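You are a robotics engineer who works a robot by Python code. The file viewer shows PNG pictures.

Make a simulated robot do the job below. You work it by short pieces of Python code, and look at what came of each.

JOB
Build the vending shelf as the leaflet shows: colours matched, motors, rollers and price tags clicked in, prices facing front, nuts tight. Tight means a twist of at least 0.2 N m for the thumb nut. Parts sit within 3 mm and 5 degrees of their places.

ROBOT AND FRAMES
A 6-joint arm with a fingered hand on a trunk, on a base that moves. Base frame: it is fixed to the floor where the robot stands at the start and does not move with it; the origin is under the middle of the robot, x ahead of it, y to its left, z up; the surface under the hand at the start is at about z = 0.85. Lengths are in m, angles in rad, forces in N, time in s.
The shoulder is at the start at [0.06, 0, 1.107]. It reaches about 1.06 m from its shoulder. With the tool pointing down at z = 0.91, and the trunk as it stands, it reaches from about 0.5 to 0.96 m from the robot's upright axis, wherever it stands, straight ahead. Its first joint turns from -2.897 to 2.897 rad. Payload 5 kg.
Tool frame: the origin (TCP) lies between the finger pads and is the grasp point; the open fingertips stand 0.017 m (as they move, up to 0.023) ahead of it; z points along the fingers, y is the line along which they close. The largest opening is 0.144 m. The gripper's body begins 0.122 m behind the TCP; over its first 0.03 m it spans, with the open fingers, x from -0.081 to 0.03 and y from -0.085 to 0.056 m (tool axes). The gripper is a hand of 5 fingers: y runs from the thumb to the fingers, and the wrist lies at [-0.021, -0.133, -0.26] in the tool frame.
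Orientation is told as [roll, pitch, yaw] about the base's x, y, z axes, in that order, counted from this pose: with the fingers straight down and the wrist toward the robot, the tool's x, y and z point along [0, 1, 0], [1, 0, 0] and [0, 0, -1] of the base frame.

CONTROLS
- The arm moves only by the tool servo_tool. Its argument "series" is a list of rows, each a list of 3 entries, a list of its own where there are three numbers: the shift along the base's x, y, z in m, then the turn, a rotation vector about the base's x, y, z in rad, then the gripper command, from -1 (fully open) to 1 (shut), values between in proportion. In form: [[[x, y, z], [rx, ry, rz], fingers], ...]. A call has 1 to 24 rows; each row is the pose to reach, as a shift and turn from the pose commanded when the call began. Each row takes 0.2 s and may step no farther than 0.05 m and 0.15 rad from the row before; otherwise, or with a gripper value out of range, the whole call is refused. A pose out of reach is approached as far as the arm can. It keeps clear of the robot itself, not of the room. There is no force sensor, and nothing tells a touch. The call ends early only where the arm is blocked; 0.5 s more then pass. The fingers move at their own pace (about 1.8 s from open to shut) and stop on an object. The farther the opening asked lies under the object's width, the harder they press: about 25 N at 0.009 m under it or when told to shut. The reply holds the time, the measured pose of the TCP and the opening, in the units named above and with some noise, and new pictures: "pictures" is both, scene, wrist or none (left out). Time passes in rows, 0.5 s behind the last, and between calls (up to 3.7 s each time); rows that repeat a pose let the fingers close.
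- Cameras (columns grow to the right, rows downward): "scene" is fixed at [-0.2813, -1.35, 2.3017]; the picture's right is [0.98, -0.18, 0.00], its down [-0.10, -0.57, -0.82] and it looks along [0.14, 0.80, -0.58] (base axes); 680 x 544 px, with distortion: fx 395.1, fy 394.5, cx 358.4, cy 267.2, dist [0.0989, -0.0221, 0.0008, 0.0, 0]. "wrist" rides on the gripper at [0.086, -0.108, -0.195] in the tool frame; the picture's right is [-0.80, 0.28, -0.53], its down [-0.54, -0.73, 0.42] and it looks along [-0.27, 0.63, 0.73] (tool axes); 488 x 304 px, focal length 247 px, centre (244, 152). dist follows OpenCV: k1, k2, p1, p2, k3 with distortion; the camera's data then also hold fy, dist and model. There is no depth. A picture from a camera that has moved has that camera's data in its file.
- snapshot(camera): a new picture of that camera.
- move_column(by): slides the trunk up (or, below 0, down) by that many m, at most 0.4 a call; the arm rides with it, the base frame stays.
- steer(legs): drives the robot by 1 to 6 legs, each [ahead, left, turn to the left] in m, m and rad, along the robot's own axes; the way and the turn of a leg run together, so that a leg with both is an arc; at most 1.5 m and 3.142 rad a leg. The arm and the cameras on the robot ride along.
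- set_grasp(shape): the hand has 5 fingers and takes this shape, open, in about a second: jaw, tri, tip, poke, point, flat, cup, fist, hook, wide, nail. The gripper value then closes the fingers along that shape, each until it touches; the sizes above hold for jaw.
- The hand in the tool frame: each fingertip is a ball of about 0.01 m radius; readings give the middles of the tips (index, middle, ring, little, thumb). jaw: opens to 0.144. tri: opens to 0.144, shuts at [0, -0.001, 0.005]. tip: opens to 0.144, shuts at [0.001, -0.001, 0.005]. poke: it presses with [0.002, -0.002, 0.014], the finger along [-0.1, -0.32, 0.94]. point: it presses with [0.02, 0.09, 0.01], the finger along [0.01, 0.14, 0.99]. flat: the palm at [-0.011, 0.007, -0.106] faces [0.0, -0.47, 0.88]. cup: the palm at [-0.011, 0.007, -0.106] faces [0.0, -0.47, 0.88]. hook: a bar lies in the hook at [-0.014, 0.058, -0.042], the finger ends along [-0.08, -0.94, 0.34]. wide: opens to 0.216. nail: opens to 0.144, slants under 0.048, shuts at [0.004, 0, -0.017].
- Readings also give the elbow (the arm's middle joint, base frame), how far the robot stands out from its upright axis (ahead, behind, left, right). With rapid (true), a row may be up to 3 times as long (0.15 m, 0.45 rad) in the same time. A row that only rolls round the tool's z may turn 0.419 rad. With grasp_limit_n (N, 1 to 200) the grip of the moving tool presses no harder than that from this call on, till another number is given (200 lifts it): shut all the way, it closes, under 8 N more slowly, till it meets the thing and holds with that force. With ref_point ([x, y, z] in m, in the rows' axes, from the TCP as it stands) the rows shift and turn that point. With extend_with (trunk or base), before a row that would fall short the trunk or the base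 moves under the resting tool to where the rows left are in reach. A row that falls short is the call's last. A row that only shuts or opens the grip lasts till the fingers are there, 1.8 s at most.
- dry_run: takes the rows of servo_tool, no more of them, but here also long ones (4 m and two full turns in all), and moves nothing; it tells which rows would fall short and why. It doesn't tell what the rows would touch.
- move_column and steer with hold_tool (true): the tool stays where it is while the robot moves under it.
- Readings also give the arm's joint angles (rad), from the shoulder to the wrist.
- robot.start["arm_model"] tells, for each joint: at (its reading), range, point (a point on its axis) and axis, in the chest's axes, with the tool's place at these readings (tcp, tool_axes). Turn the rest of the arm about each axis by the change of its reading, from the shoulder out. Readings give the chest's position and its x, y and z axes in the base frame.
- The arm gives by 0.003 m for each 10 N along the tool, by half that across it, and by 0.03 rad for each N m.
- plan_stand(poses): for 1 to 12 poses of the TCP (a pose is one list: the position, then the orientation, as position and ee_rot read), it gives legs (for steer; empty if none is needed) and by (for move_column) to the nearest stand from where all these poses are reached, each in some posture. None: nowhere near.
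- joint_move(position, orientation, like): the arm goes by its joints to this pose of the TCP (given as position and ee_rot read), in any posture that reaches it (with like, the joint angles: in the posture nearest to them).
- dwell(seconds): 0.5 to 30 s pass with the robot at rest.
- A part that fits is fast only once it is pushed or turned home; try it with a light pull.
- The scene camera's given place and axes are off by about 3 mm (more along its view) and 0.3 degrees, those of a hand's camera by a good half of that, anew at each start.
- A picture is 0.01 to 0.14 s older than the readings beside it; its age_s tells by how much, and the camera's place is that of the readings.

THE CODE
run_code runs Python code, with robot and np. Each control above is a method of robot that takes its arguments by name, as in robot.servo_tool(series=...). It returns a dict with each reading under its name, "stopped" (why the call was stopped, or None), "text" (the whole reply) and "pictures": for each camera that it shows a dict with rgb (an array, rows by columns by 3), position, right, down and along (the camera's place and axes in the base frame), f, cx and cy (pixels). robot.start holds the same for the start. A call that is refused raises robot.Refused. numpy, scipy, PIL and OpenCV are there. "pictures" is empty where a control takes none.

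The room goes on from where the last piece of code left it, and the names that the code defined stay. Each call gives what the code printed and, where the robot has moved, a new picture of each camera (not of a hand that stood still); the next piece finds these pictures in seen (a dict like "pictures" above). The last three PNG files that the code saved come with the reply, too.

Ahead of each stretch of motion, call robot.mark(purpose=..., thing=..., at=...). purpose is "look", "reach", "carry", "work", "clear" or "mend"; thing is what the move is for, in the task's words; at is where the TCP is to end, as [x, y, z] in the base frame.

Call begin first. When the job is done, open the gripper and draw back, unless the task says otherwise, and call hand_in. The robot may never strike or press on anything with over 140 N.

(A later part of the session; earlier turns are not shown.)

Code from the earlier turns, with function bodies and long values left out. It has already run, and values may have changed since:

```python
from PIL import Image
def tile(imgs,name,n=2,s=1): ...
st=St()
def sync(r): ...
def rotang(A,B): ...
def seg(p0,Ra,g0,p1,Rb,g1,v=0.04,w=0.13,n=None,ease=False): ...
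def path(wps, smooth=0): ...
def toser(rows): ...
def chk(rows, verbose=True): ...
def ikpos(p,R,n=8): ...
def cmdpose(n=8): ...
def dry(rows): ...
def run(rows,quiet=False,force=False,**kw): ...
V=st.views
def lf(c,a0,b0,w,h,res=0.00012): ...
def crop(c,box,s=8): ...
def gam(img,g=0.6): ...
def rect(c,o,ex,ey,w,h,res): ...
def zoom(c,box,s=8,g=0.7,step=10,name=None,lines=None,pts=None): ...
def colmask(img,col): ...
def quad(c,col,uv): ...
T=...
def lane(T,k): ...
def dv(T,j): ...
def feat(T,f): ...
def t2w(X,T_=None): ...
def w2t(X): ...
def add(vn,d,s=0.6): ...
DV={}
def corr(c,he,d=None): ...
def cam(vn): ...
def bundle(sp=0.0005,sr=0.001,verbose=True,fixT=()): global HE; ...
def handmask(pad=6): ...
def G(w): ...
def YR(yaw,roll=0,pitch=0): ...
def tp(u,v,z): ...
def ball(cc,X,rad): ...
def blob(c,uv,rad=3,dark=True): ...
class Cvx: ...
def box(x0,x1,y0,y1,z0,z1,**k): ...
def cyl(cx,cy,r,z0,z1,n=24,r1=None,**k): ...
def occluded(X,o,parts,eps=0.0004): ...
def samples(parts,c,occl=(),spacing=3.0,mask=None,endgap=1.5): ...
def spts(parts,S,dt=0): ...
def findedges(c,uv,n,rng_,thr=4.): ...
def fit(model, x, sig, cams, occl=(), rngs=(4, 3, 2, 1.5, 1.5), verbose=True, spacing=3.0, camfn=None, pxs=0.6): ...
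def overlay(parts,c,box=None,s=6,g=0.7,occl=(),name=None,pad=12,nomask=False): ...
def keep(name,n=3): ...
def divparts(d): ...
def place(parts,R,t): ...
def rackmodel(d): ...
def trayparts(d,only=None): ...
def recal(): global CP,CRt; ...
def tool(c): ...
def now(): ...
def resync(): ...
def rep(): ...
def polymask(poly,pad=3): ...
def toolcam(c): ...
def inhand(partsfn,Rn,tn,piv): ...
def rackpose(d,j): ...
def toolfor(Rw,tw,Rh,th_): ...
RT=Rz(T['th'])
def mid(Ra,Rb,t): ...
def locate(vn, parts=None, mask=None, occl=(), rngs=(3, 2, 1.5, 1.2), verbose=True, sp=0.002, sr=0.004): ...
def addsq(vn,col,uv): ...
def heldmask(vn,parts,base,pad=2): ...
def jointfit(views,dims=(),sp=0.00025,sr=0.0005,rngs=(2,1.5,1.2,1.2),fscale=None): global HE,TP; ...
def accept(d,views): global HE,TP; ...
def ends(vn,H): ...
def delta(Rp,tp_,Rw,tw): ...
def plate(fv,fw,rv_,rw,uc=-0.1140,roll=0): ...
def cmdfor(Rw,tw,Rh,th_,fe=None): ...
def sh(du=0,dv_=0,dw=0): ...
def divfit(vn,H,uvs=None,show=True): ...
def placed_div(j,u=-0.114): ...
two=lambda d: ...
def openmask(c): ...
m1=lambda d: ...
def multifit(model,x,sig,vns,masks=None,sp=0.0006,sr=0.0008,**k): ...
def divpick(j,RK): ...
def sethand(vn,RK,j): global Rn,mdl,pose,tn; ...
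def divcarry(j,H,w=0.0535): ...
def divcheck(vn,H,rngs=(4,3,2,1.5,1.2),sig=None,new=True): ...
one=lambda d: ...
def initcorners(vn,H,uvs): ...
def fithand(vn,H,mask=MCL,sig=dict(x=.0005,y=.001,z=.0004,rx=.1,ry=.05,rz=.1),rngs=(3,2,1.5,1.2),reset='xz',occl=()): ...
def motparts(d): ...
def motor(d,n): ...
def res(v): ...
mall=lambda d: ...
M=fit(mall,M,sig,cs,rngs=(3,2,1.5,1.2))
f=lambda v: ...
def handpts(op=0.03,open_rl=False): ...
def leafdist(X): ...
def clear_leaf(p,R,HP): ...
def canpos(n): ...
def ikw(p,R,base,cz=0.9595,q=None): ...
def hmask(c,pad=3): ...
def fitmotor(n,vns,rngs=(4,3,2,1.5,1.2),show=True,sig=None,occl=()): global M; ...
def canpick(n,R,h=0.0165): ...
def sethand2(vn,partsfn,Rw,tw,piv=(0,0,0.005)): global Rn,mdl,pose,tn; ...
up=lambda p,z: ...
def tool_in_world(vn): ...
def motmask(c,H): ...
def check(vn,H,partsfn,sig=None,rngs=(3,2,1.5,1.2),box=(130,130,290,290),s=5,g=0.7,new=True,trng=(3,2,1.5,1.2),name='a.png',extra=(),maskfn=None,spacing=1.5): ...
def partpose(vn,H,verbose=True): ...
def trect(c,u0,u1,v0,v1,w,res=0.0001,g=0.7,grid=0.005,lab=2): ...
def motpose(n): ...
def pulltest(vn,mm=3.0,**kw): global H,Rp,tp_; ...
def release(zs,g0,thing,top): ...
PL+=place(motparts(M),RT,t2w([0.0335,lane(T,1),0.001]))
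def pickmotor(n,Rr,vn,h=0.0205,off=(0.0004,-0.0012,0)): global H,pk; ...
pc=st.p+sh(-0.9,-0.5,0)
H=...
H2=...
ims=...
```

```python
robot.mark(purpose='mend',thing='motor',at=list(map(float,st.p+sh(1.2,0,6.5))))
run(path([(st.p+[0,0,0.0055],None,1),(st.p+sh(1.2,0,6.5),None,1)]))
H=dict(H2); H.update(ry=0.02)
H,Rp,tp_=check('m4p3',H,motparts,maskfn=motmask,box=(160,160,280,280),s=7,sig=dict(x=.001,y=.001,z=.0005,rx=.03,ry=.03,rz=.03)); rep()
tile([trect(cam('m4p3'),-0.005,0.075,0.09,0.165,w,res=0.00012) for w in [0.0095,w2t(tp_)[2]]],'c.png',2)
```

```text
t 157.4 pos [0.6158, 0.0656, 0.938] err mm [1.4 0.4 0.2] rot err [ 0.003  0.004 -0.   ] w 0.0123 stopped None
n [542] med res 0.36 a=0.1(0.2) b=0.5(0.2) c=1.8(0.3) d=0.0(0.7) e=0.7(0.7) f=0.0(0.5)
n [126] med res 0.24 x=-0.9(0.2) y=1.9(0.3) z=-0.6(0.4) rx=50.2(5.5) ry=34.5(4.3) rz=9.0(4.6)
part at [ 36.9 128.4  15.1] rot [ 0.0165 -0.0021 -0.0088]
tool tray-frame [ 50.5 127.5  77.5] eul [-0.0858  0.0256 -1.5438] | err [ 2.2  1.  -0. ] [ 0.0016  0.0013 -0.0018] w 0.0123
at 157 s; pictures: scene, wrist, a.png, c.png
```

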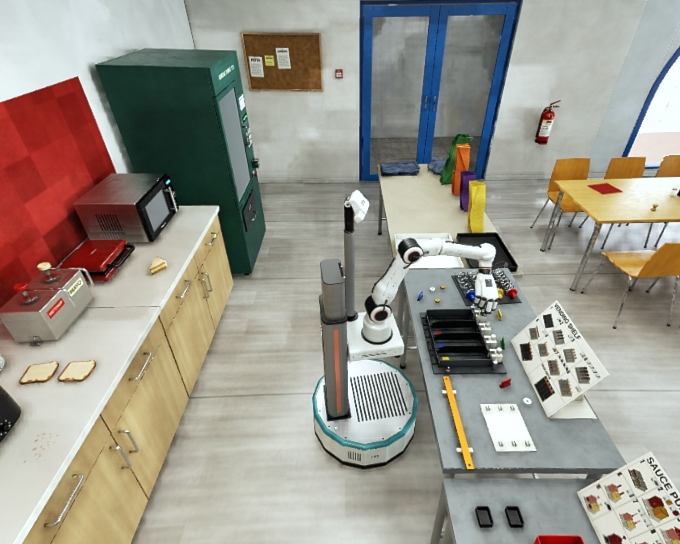

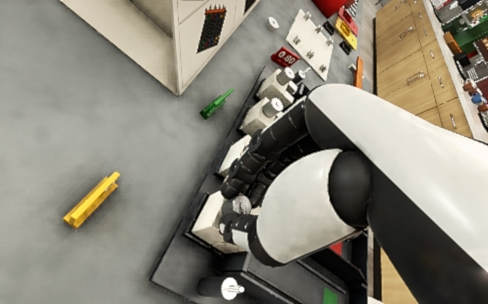

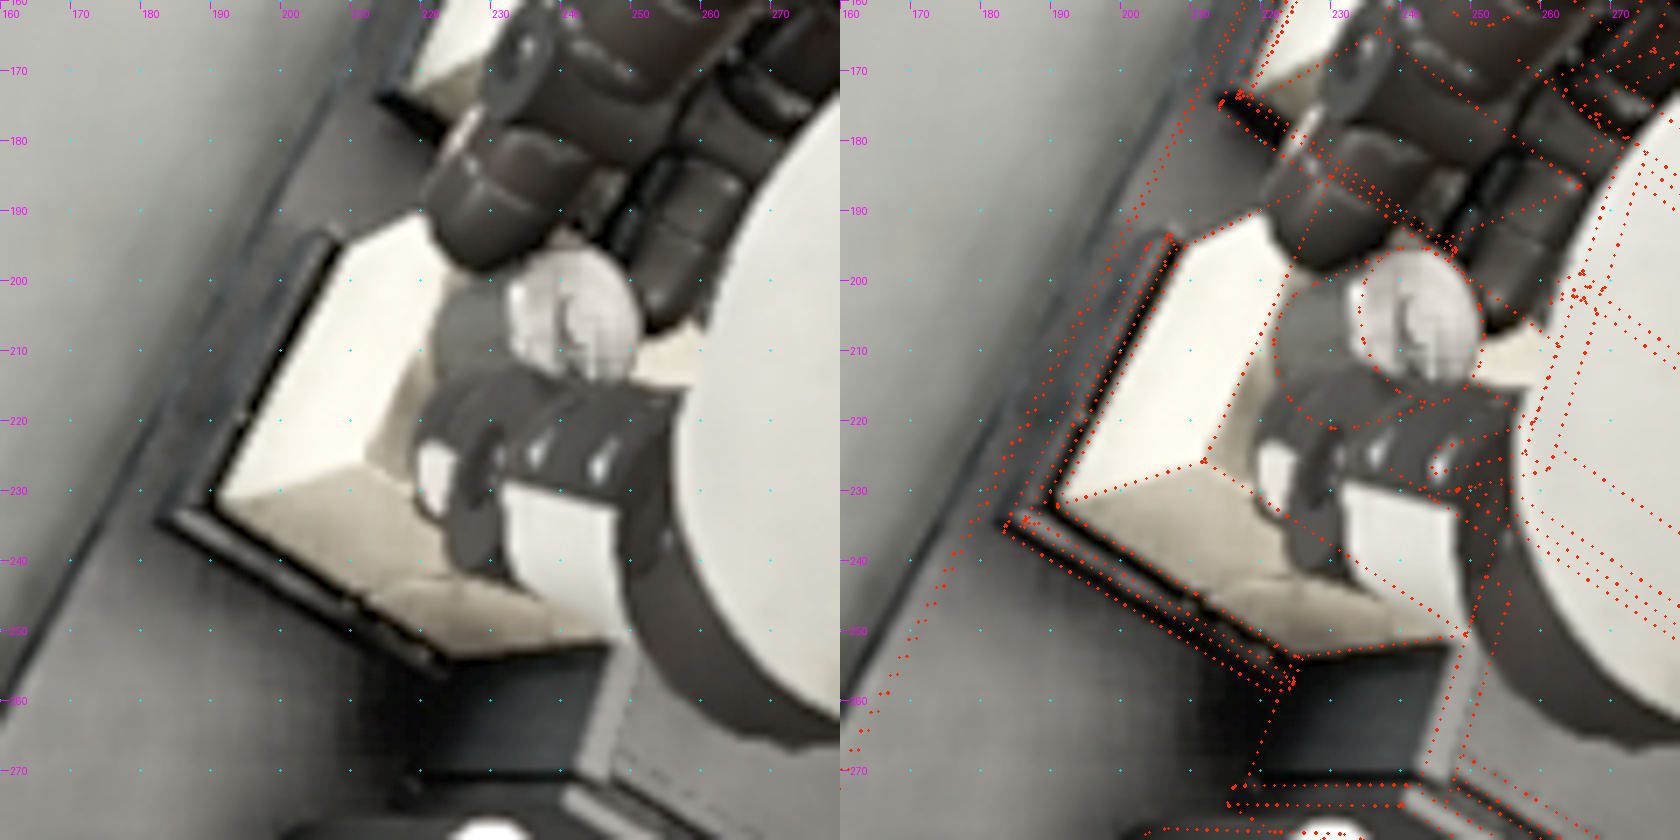

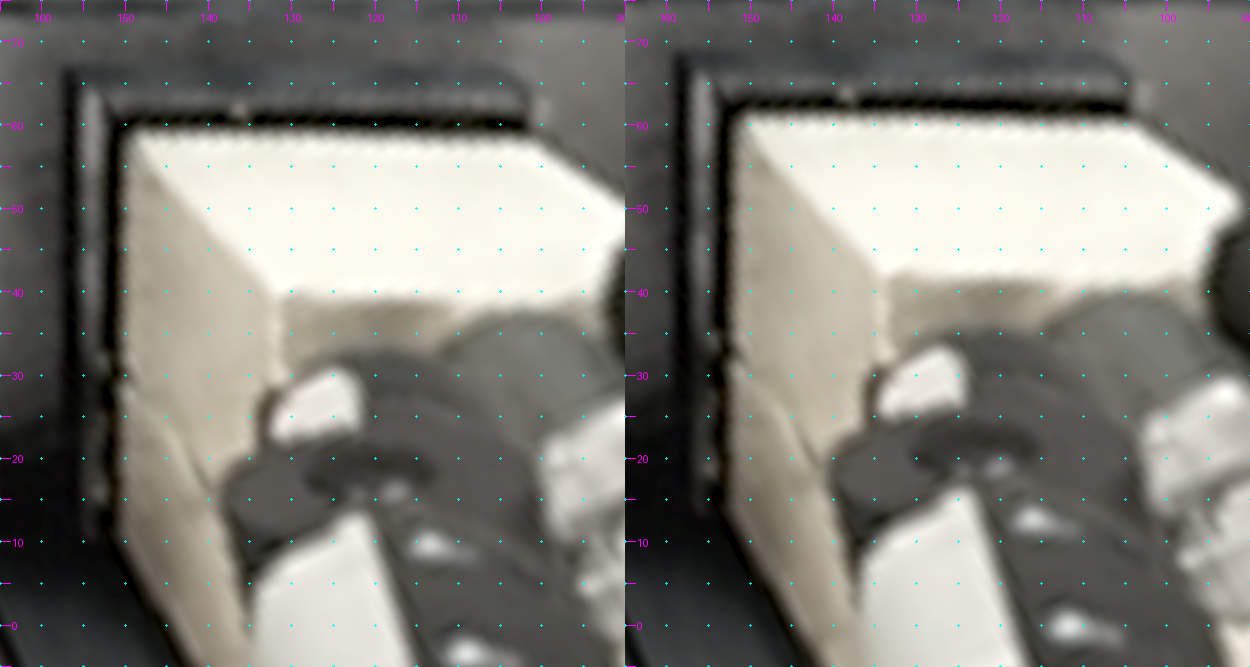

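```python
pc=st.p+sh(0.6,0.3,0)
robot.mark(purpose='carry',thing='motor',at=list(map(float,pc+[0,0,-0.012])))
run(path([(pc+[0,0,-0.001],None,1),(pc+[0,0,-0.0065],None,1,0.002)]))
H,Rp,tp_=check('m4p4',H,motparts,maskfn=motmask,box=(160,160,280,280),s=7,sig=dict(x=.001,y=.001,z=.0005,rx=.03,ry=.03,rz=.03)); rep()
tile([trect(cam('m4p4'),-0.005,0.075,0.09,0.165,w,res=0.00012) for w in [0.0095]],'c.png',1)
```

```text
t 158.5 pos [0.6164, 0.0649, 0.9339] err mm [ 1.3 -0.6  2.6] rot err [ 0.002  0.002 -0.001] w 0.0129 stopped None
n [622] med res 0.32 a=-1.8(0.2) b=0.8(0.2) c=0.7(0.3) d=-0.8(0.7) e=0.7(0.7) f=-0.1(0.5)
n [129] med res 0.12 x=-1.0(0.2) y=1.9(0.3) z=-0.5(0.4) rx=45.5(5.0) ry=34.4(4.0) rz=-2.2(4.4)
part at [ 34.7 127.3   6.9] rot [ 0.0117 -0.0013  0.0043]
tool tray-frame [ 50.4 127.1  70.4] eul [-0.0871  0.0256 -1.5422] | err [ 1.5  0.3 -0.6] [ 0.0016  0.0027 -0.0001] w 0.0129
at 159 s; pictures: scene, wrist, a.png, c.png
```

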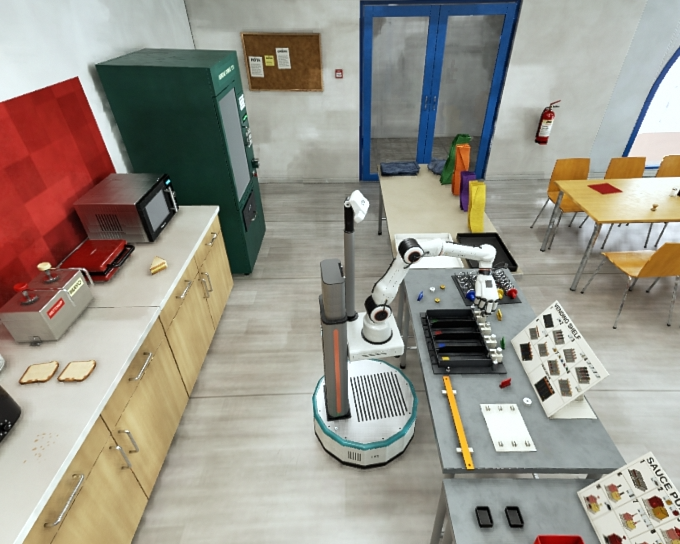

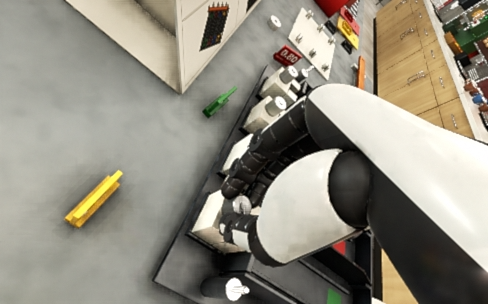

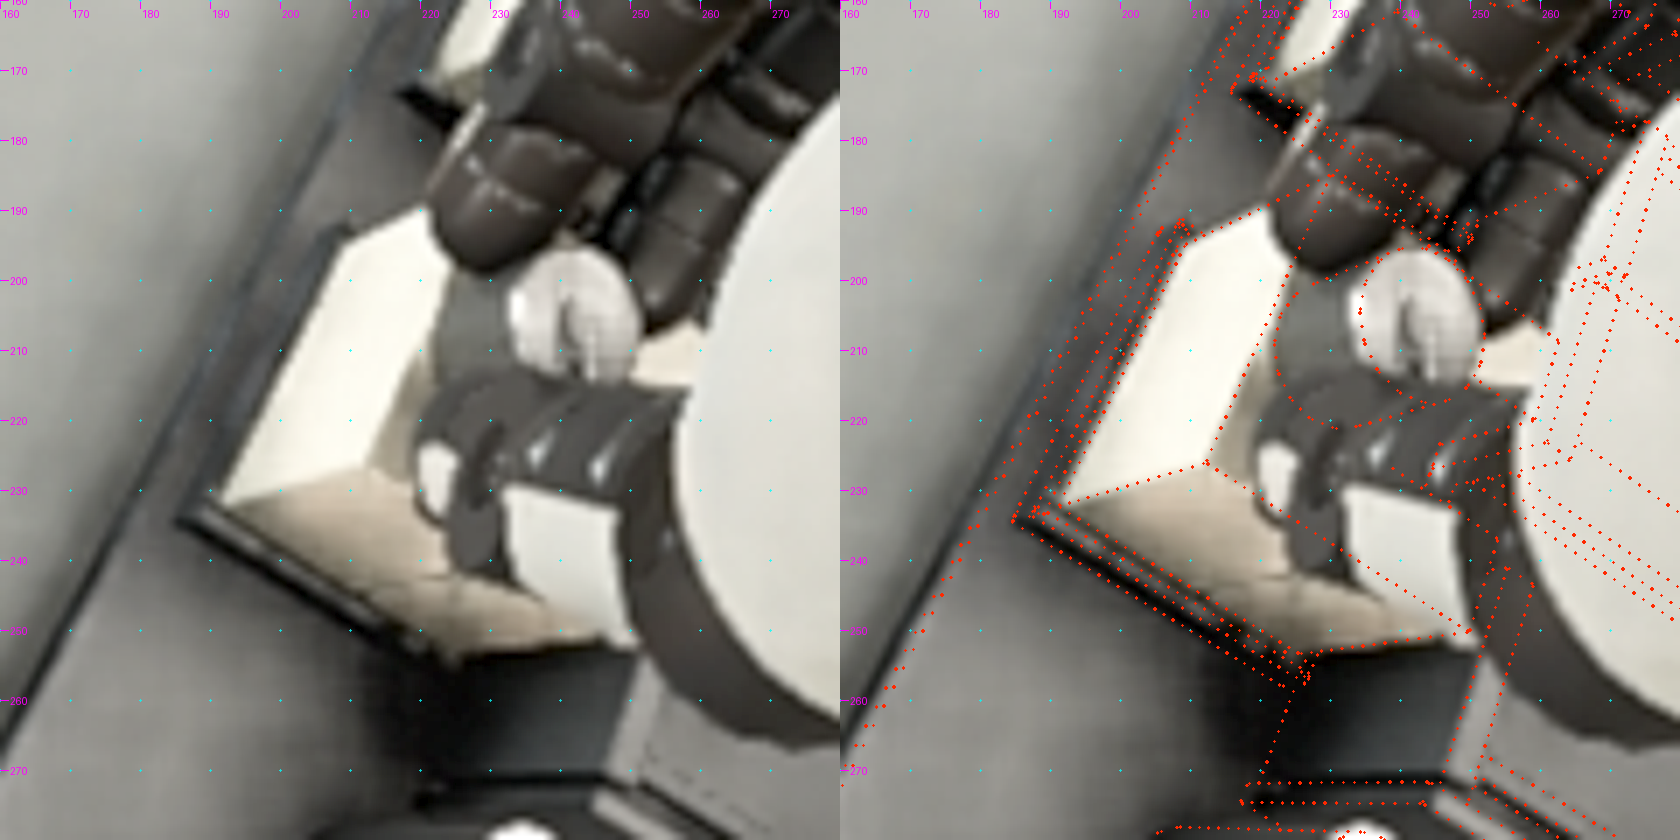

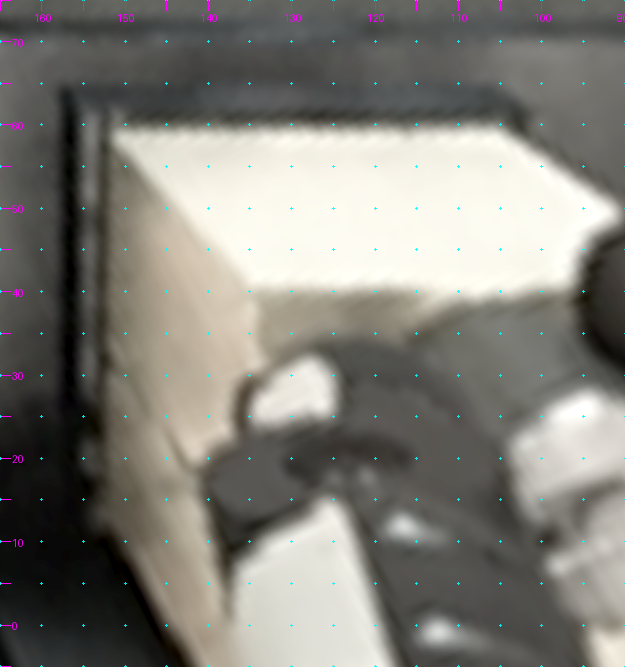

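```python
p0=st.p.copy(); SG=dict(x=.001,y=.001,z=.0005,rx=.03,ry=.03,rz=.03)
robot.mark(purpose='work',thing='motor',at=list(map(float,p0+[0,0,-0.005])))
run(path([(p0+sh(0,0,-13.5),None,1,0.0034)]))
H,Rp,tp_=check('m4p5',H,motparts,maskfn=motmask,box=(160,160,280,280),s=7,sig=SG); rep()
if w2t(tp_)[2]<0.0035:
    zs=pulltest('m4p6',partsfn=motparts,maskfn=motmask,box=(160,160,280,280),s=7,name='b.png',sig=SG)
```

```text
t 159.5 pos [0.6166, 0.0644, 0.9259] err mm [ 1.5 -1.1  8.1] rot err [ 0.003 -0.001  0.001] w 0.0131 stopped None
n [610] med res 0.36 a=-1.7(0.2) b=-0.4(0.2) c=0.5(0.3) d=-0.8(0.7) e=0.4(0.7) f=0.5(0.5)
n [115] med res 0.13 x=-1.6(0.2) y=1.8(0.3) z=-0.5(0.4) rx=23.3(5.8) ry=7.4(3.9) rz=0.8(4.7)
part at [ 32.5 126.6   1.1] rot [-0.0103  0.0195  0.0034]
tool tray-frame [ 49.7 128.8  64.6] eul [-0.0817  0.0265 -1.5432] | err [0.8 2.  7.1] [ 0.0026 -0.0028 -0.0013] w 0.0131
t 160.4 pos [0.6155, 0.0645, 0.9274] err mm [ 0.4 -1.  -1.3] rot err [0.003 0.002 0.001] w 0.0125 stopped None
n [552] med res 0.36 a=-1.0(0.2) b=1.1(0.2) c=0.3(0.3) d=-0.8(0.7) e=0.3(0.7) f=-1.4(0.5)
n [126] med res 0.23 x=-1.0(0.2) y=1.3(0.3) z=-0.3(0.4) rx=10.7(5.5) ry=14.4(4.1) rz=-2.9(4.6)
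part at [ 34.2 126.8   3. ] rot [-0.0206  0.0179  0.0066]
tool tray-frame [ 50.5 127.3  67. ] eul [-0.0877  0.0284 -1.5427] | err [ 1.5  0.5 -1.4] [ 0.0044  0.0033 -0.0007] w 0.0125
at 160 s; pictures: scene, wrist, a.png, b.png
```

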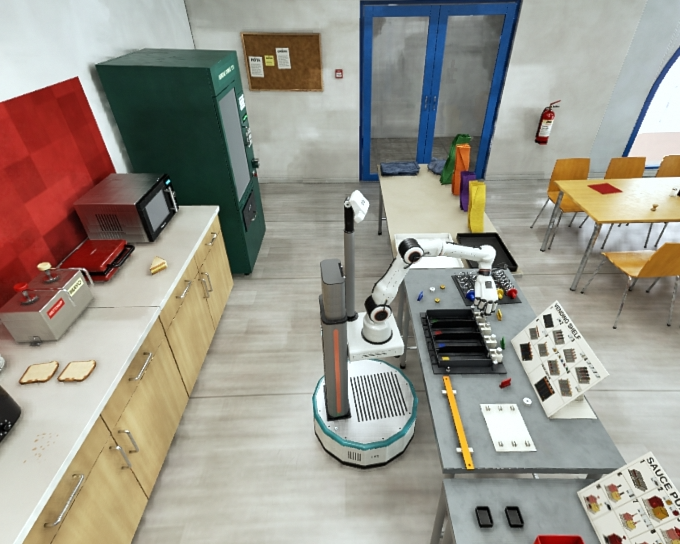

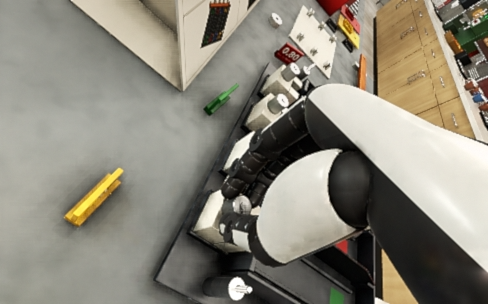

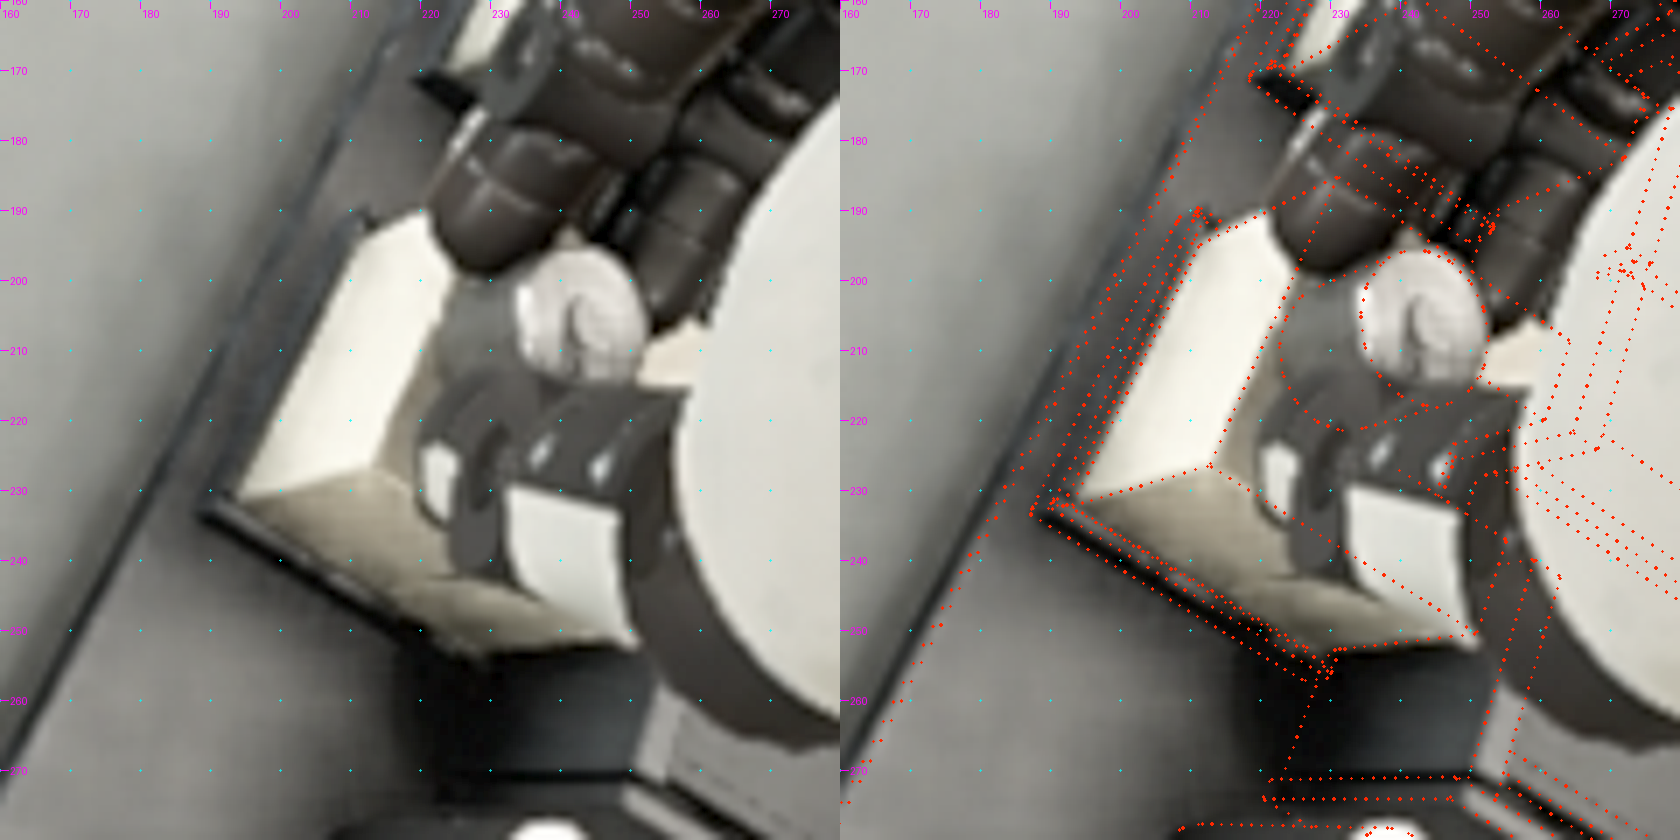

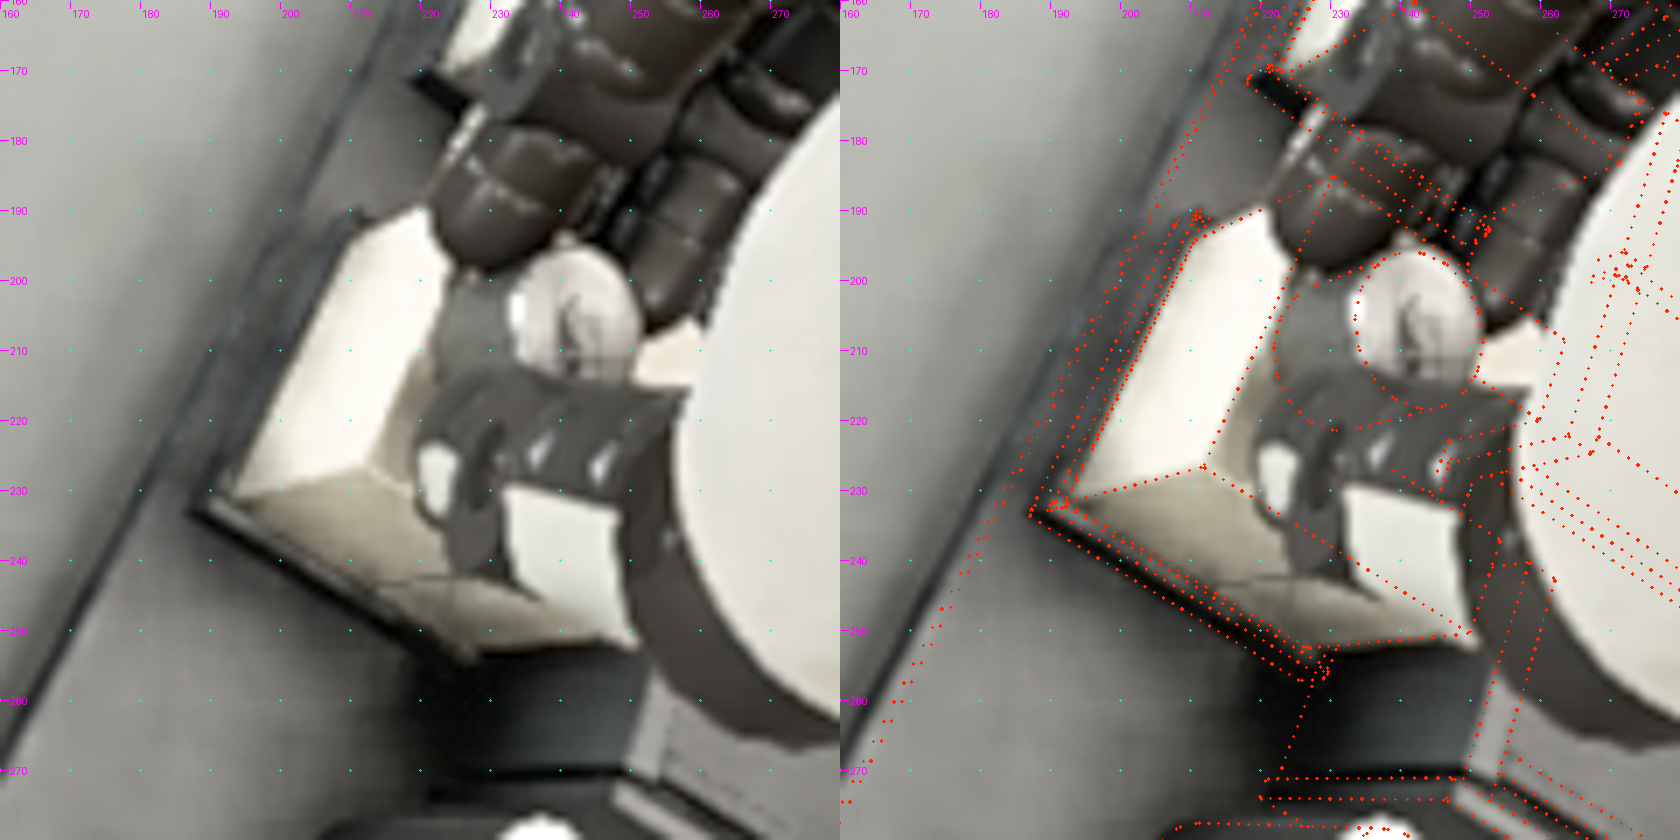

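```python
run(path([(st.p+[0,0,0.0025],None,1)]))
H,Rp,tp_=check('m4p7',H,motparts,maskfn=motmask,box=(160,160,280,280),s=7,sig=SG,name=None); rep()
tile([zoom(cam(n),(175,180,255,260),7,0.7) for n in ['m4p5','m4p6','m4p7']],'c.png',3)
```

```text
t 161.1 pos [0.6163, 0.0649, 0.9325] err mm [ 1.2 -0.6  1.3] rot err [ 0.001  0.001 -0.001] w 0.0123 stopped None
n [642] med res 0.34 a=-0.6(0.2) b=-0.1(0.2) c=0.4(0.3) d=-0.5(0.7) e=0.8(0.7) f=0.9(0.5)
n [129] med res 0.11 x=-1.2(0.2) y=1.7(0.3) z=-0.3(0.4) rx=38.2(5.5) ry=37.7(4.1) rz=-4.5(4.4)
part at [ 34.5 127.2   6.8] rot [ 0.006  -0.0068  0.0069]
tool tray-frame [ 48.7 127.9  70.8] eul [-0.0851  0.0267 -1.5433] | err [-0.3  1.  -0.1] [ 0.0027  0.0007 -0.0013] w 0.0123
at 161 s; pictures: scene, wrist, c.png
```

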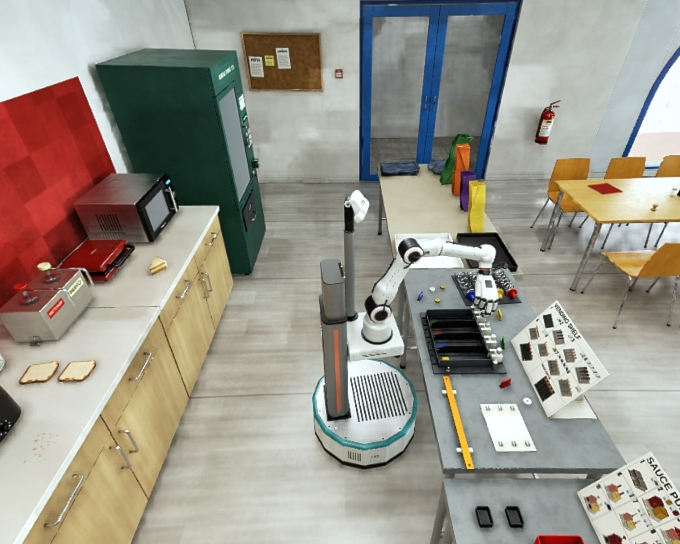

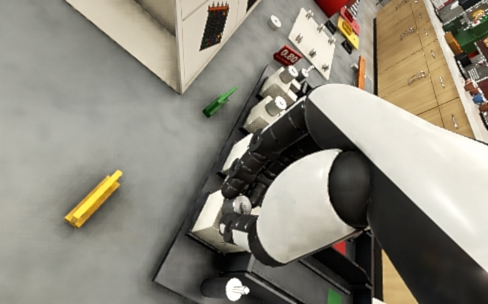

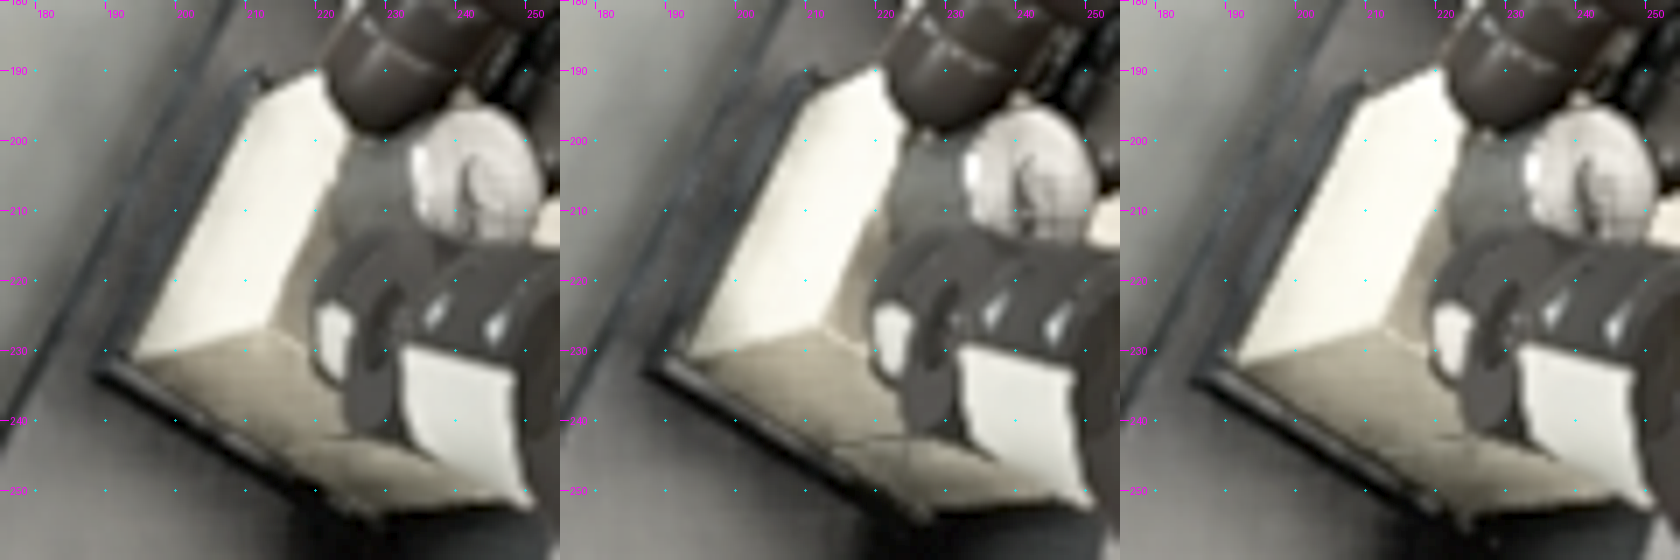

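```python
p0=st.p.copy(); print((w2t(p0)*1000).round(1))
robot.mark(purpose='work',thing='motor',at=list(map(float,p0+[0,0,-0.005])))
run(path([(p0+[0,0,0.006],None,1,0.003),(p0+[0,0,0.006],None,1),(p0,None,1,0.002)]))
H,Rp,tp_=check('m4p8',H,motparts,maskfn=motmask,box=(160,160,280,280),s=7,sig=SG,name=None); rep()
tile([zoom(cam(n),(175,180,255,260),7,0.7) for n in ['m4p4','m4p8']],'c.png',2)
```

```text
[ 48.9 126.8  70.9]
t 162.6 pos [0.6159, 0.0646, 0.9314] err mm [ 0.8 -0.9  0.2] rot err [ 0.001  0.002 -0.001] w 0.013 stopped None
n [614] med res 0.36 a=-0.8(0.2) b=-0.1(0.2) c=0.2(0.3) d=-0.5(0.7) e=0.5(0.7) f=1.1(0.5)
n [130] med res 0.23 x=-1.6(0.2) y=2.2(0.3) z=-0.3(0.4) rx=59.3(5.5) ry=50.9(4.1) rz=-2.7(4.4)
part at [ 34.1 128.2   6.2] rot [ 0.0271 -0.0184  0.0028]
tool tray-frame [ 48.2 128.1  70.5] eul [-0.0863  0.0265 -1.5437] | err [-0.8  1.3 -0.3] [ 0.0025  0.0019 -0.0017] w 0.013
at 163 s; pictures: scene, wrist, c.png
```

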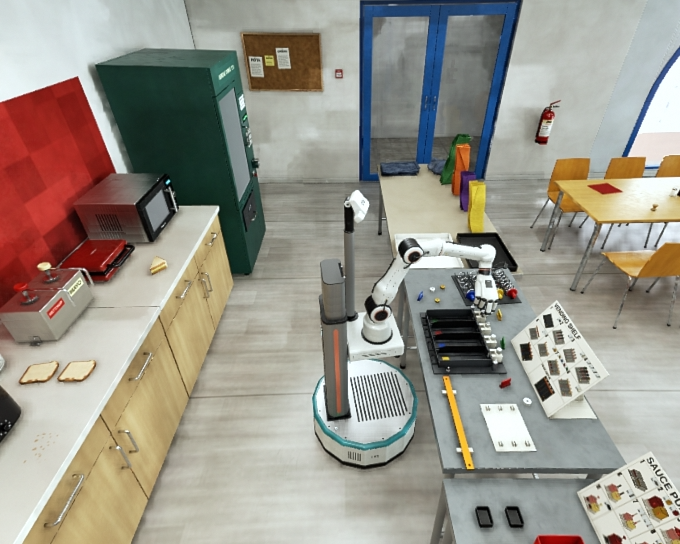

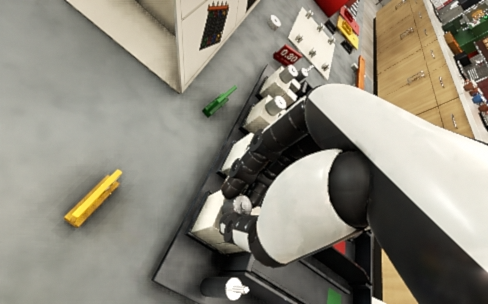

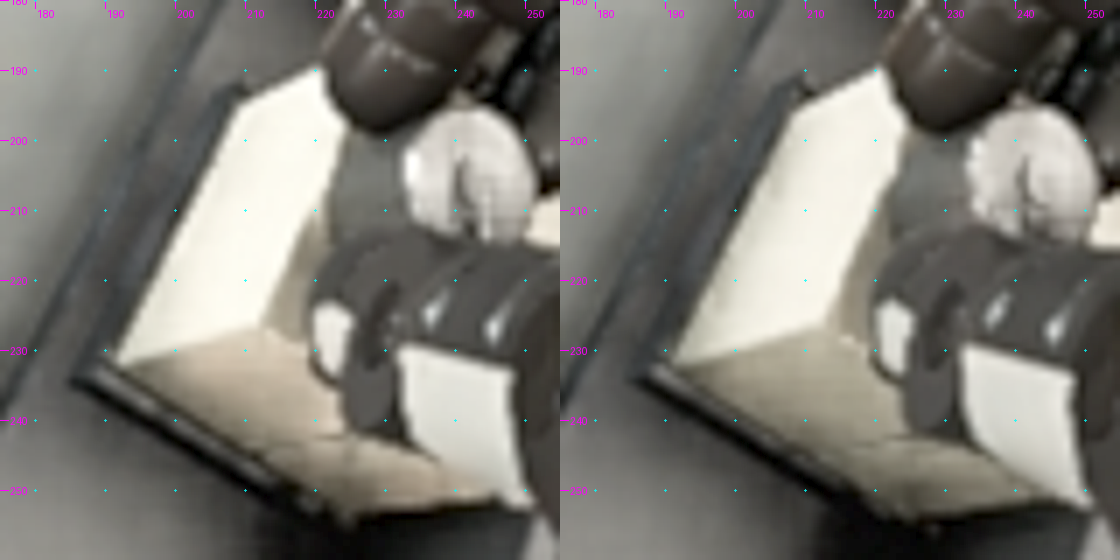

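```python
run(path([(p0+sh(0,0,-17),None,1,0.0035)]))
run([(st.p,st.R,1)])
H,Rp,tp_=check('m4p9',H,motparts,maskfn=motmask,box=(160,160,280,280),s=7,sig=SG,name=None); rep()
run(path([(p0+sh(0,0,-2.7),None,1,0.005)]))
H,Rp,tp_=check('m4p10',H,motparts,maskfn=motmask,box=(160,160,280,280),s=7,sig=SG,name=None); rep()
for n in ['m1p7','m1p8','m1p9','m2p1','m2p2','m2p3','m3p1','m3p2','m3p3','m4p4','m4p5','m4p6','m4p7','m4p8','m4p9','m4p10']:
    print(n,'cmd',(w2t(V[n]['cmd'][0])[2]*1000).round(1),'tool',(w2t(tool_in_world(n)[0])*1000).round(1))
tile([zoom(cam(n),(175,180,255,260),7,0.7) for n in ['m4p5','m4p6','m4p7','m4p9','m4p10']],'c.png',3)
```

```text
t 163.8 pos [0.6165, 0.0638, 0.9255] err mm [ 1.4 -1.7 11.3] rot err [ 0.    -0.006  0.002] w 0.0149 stopped None
t 164.1 pos [0.6165, 0.0637, 0.9254] err mm [ 1.4 -1.8 11.2] rot err [ 0.    -0.006 -0.   ] w 0.015 stopped None
n [493] med res 0.36 a=-0.0(0.2) b=0.1(0.2) c=1.7(0.3) d=-0.2(0.7) e=0.6(0.7) f=0.5(0.5)
n [90] med res 0.30 x=-2.4(0.2) y=2.0(0.3) z=-0.5(0.4) rx=37.0(6.3) ry=14.2(7.6) rz=3.1(6.6)
part at [ 35.2 126.9   0.6] rot [0.0029 0.0088 0.0017]
tool tray-frame [ 51.  127.7  63. ] eul [-0.0771  0.0252 -1.5413] | err [2.  0.8 9.2] [ 0.0015 -0.0074  0.0005] w 0.015
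t 165.1 pos [0.616, 0.0638, 0.9272] err mm [ 0.9 -1.7 -1.3] rot err [ 0.     0.003 -0.   ] w 0.0142 stopped None
n [629] med res 0.34 a=-1.3(0.2) b=1.2(0.2) c=0.2(0.3) d=-0.6(0.7) e=0.8(0.7) f=-0.7(0.5)
n [132] med res 0.23 x=-1.6(0.2) y=1.5(0.3) z=-0.3(0.4) rx=23.0(5.5) ry=18.0(3.9) rz=3.9(4.5)
part at [ 32.6 126.5   1.8] rot [-0.0114  0.0126 -0.0001]
tool tray-frame [ 49.5 126.6  65.8] eul [-0.0849  0.0254 -1.5421] | err [ 0.5 -0.2 -2.4] [ 0.0015  0.0005 -0.0001] w 0.0142
m1p7 cmd 69.4 tool [  48.4 -131.7   69.1]
m1p8 cmd 58.4 tool [  48.1 -131.2   64.5]
m1p9 cmd 69.0 tool [  47.8 -131.3   65.6]
m2p1 cmd 69.8 tool [ 44.5 -43.8  69.6]
m2p2 cmd 56.8 tool [ 44.2 -44.4  65. ]
m2p3 cmd 68.1 tool [ 44.1 -44.3  66.3]
m3p1 cmd 69.6 tool [43.9 45.2 70. ]
m3p2 cmd 56.6 tool [44.  44.2 64.4]
m3p3 cmd 69.2 tool [43.5 44.3 65.6]
m4p4 cmd 71.0 tool [ 48.4 127.5  71.3]
m4p5 cmd 57.5 tool [ 48.  128.   65.2]
m4p6 cmd 68.4 tool [ 49.1 128.3  67.4]
m4p7 cmd 70.9 tool [ 48.1 127.5  71.3]
m4p8 cmd 70.9 tool [ 47.4 127.7  70.9]
m4p9 cmd 53.9 tool [ 50.9 127.7  64.8]
m4p10 cmd 68.2 tool [ 47.8 127.6  66.2]
at 165 s; pictures: scene, wrist, c.png
```

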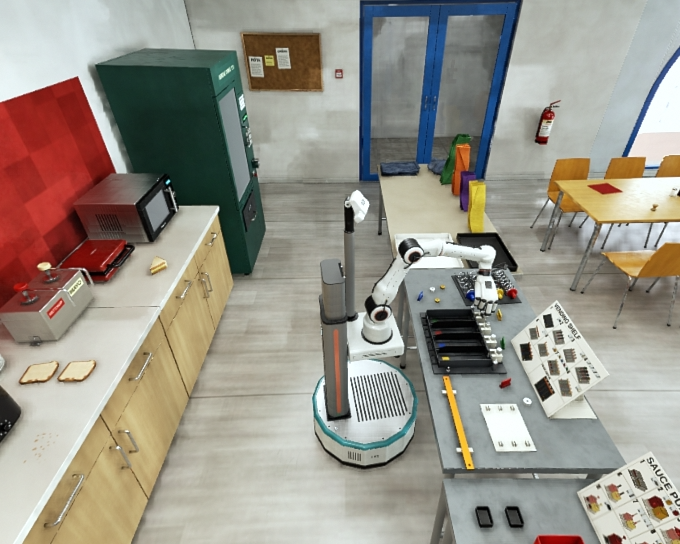

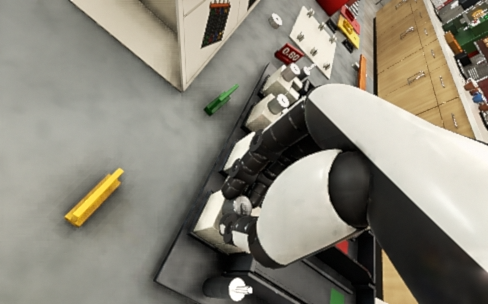

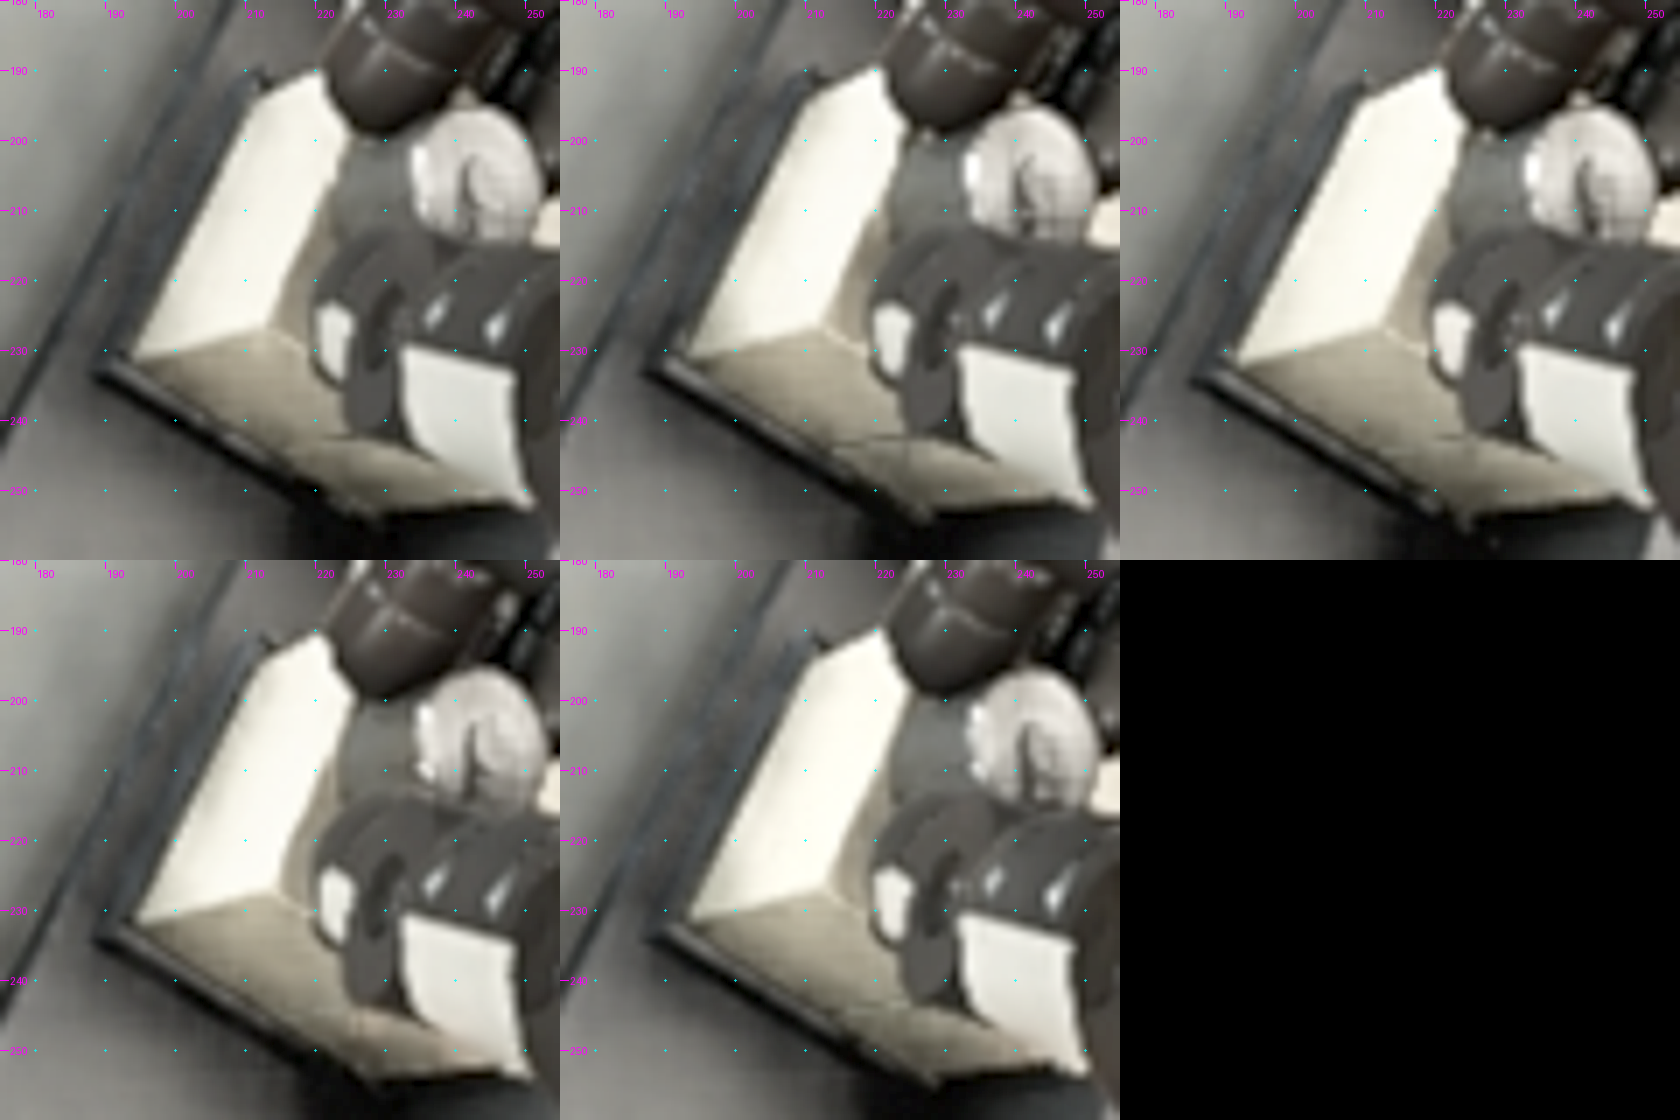

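```python
PL+=place(motparts(M),RT,t2w([0.034,lane(T,0),0.001]))
Image.fromarray(zoom(cam('m3g0'),(0,0,260,170),6,0.7)).save('a.png')
Image.fromarray(zoom(cam('m3g1'),(0,0,280,170),6,0.7)).save('b.png')
tile([zoom(cam(n),(0,0,488,304),1.7,0.7) if False else np.array(Image.fromarray(gam(cam(n)['rgb'],0.7)).resize((830,517))) for n in ['m0','m1g0','m2g0','m1g5']],'c.png',2)
```

```text
at 165 s; pictures: a.png, b.png, c.png
```

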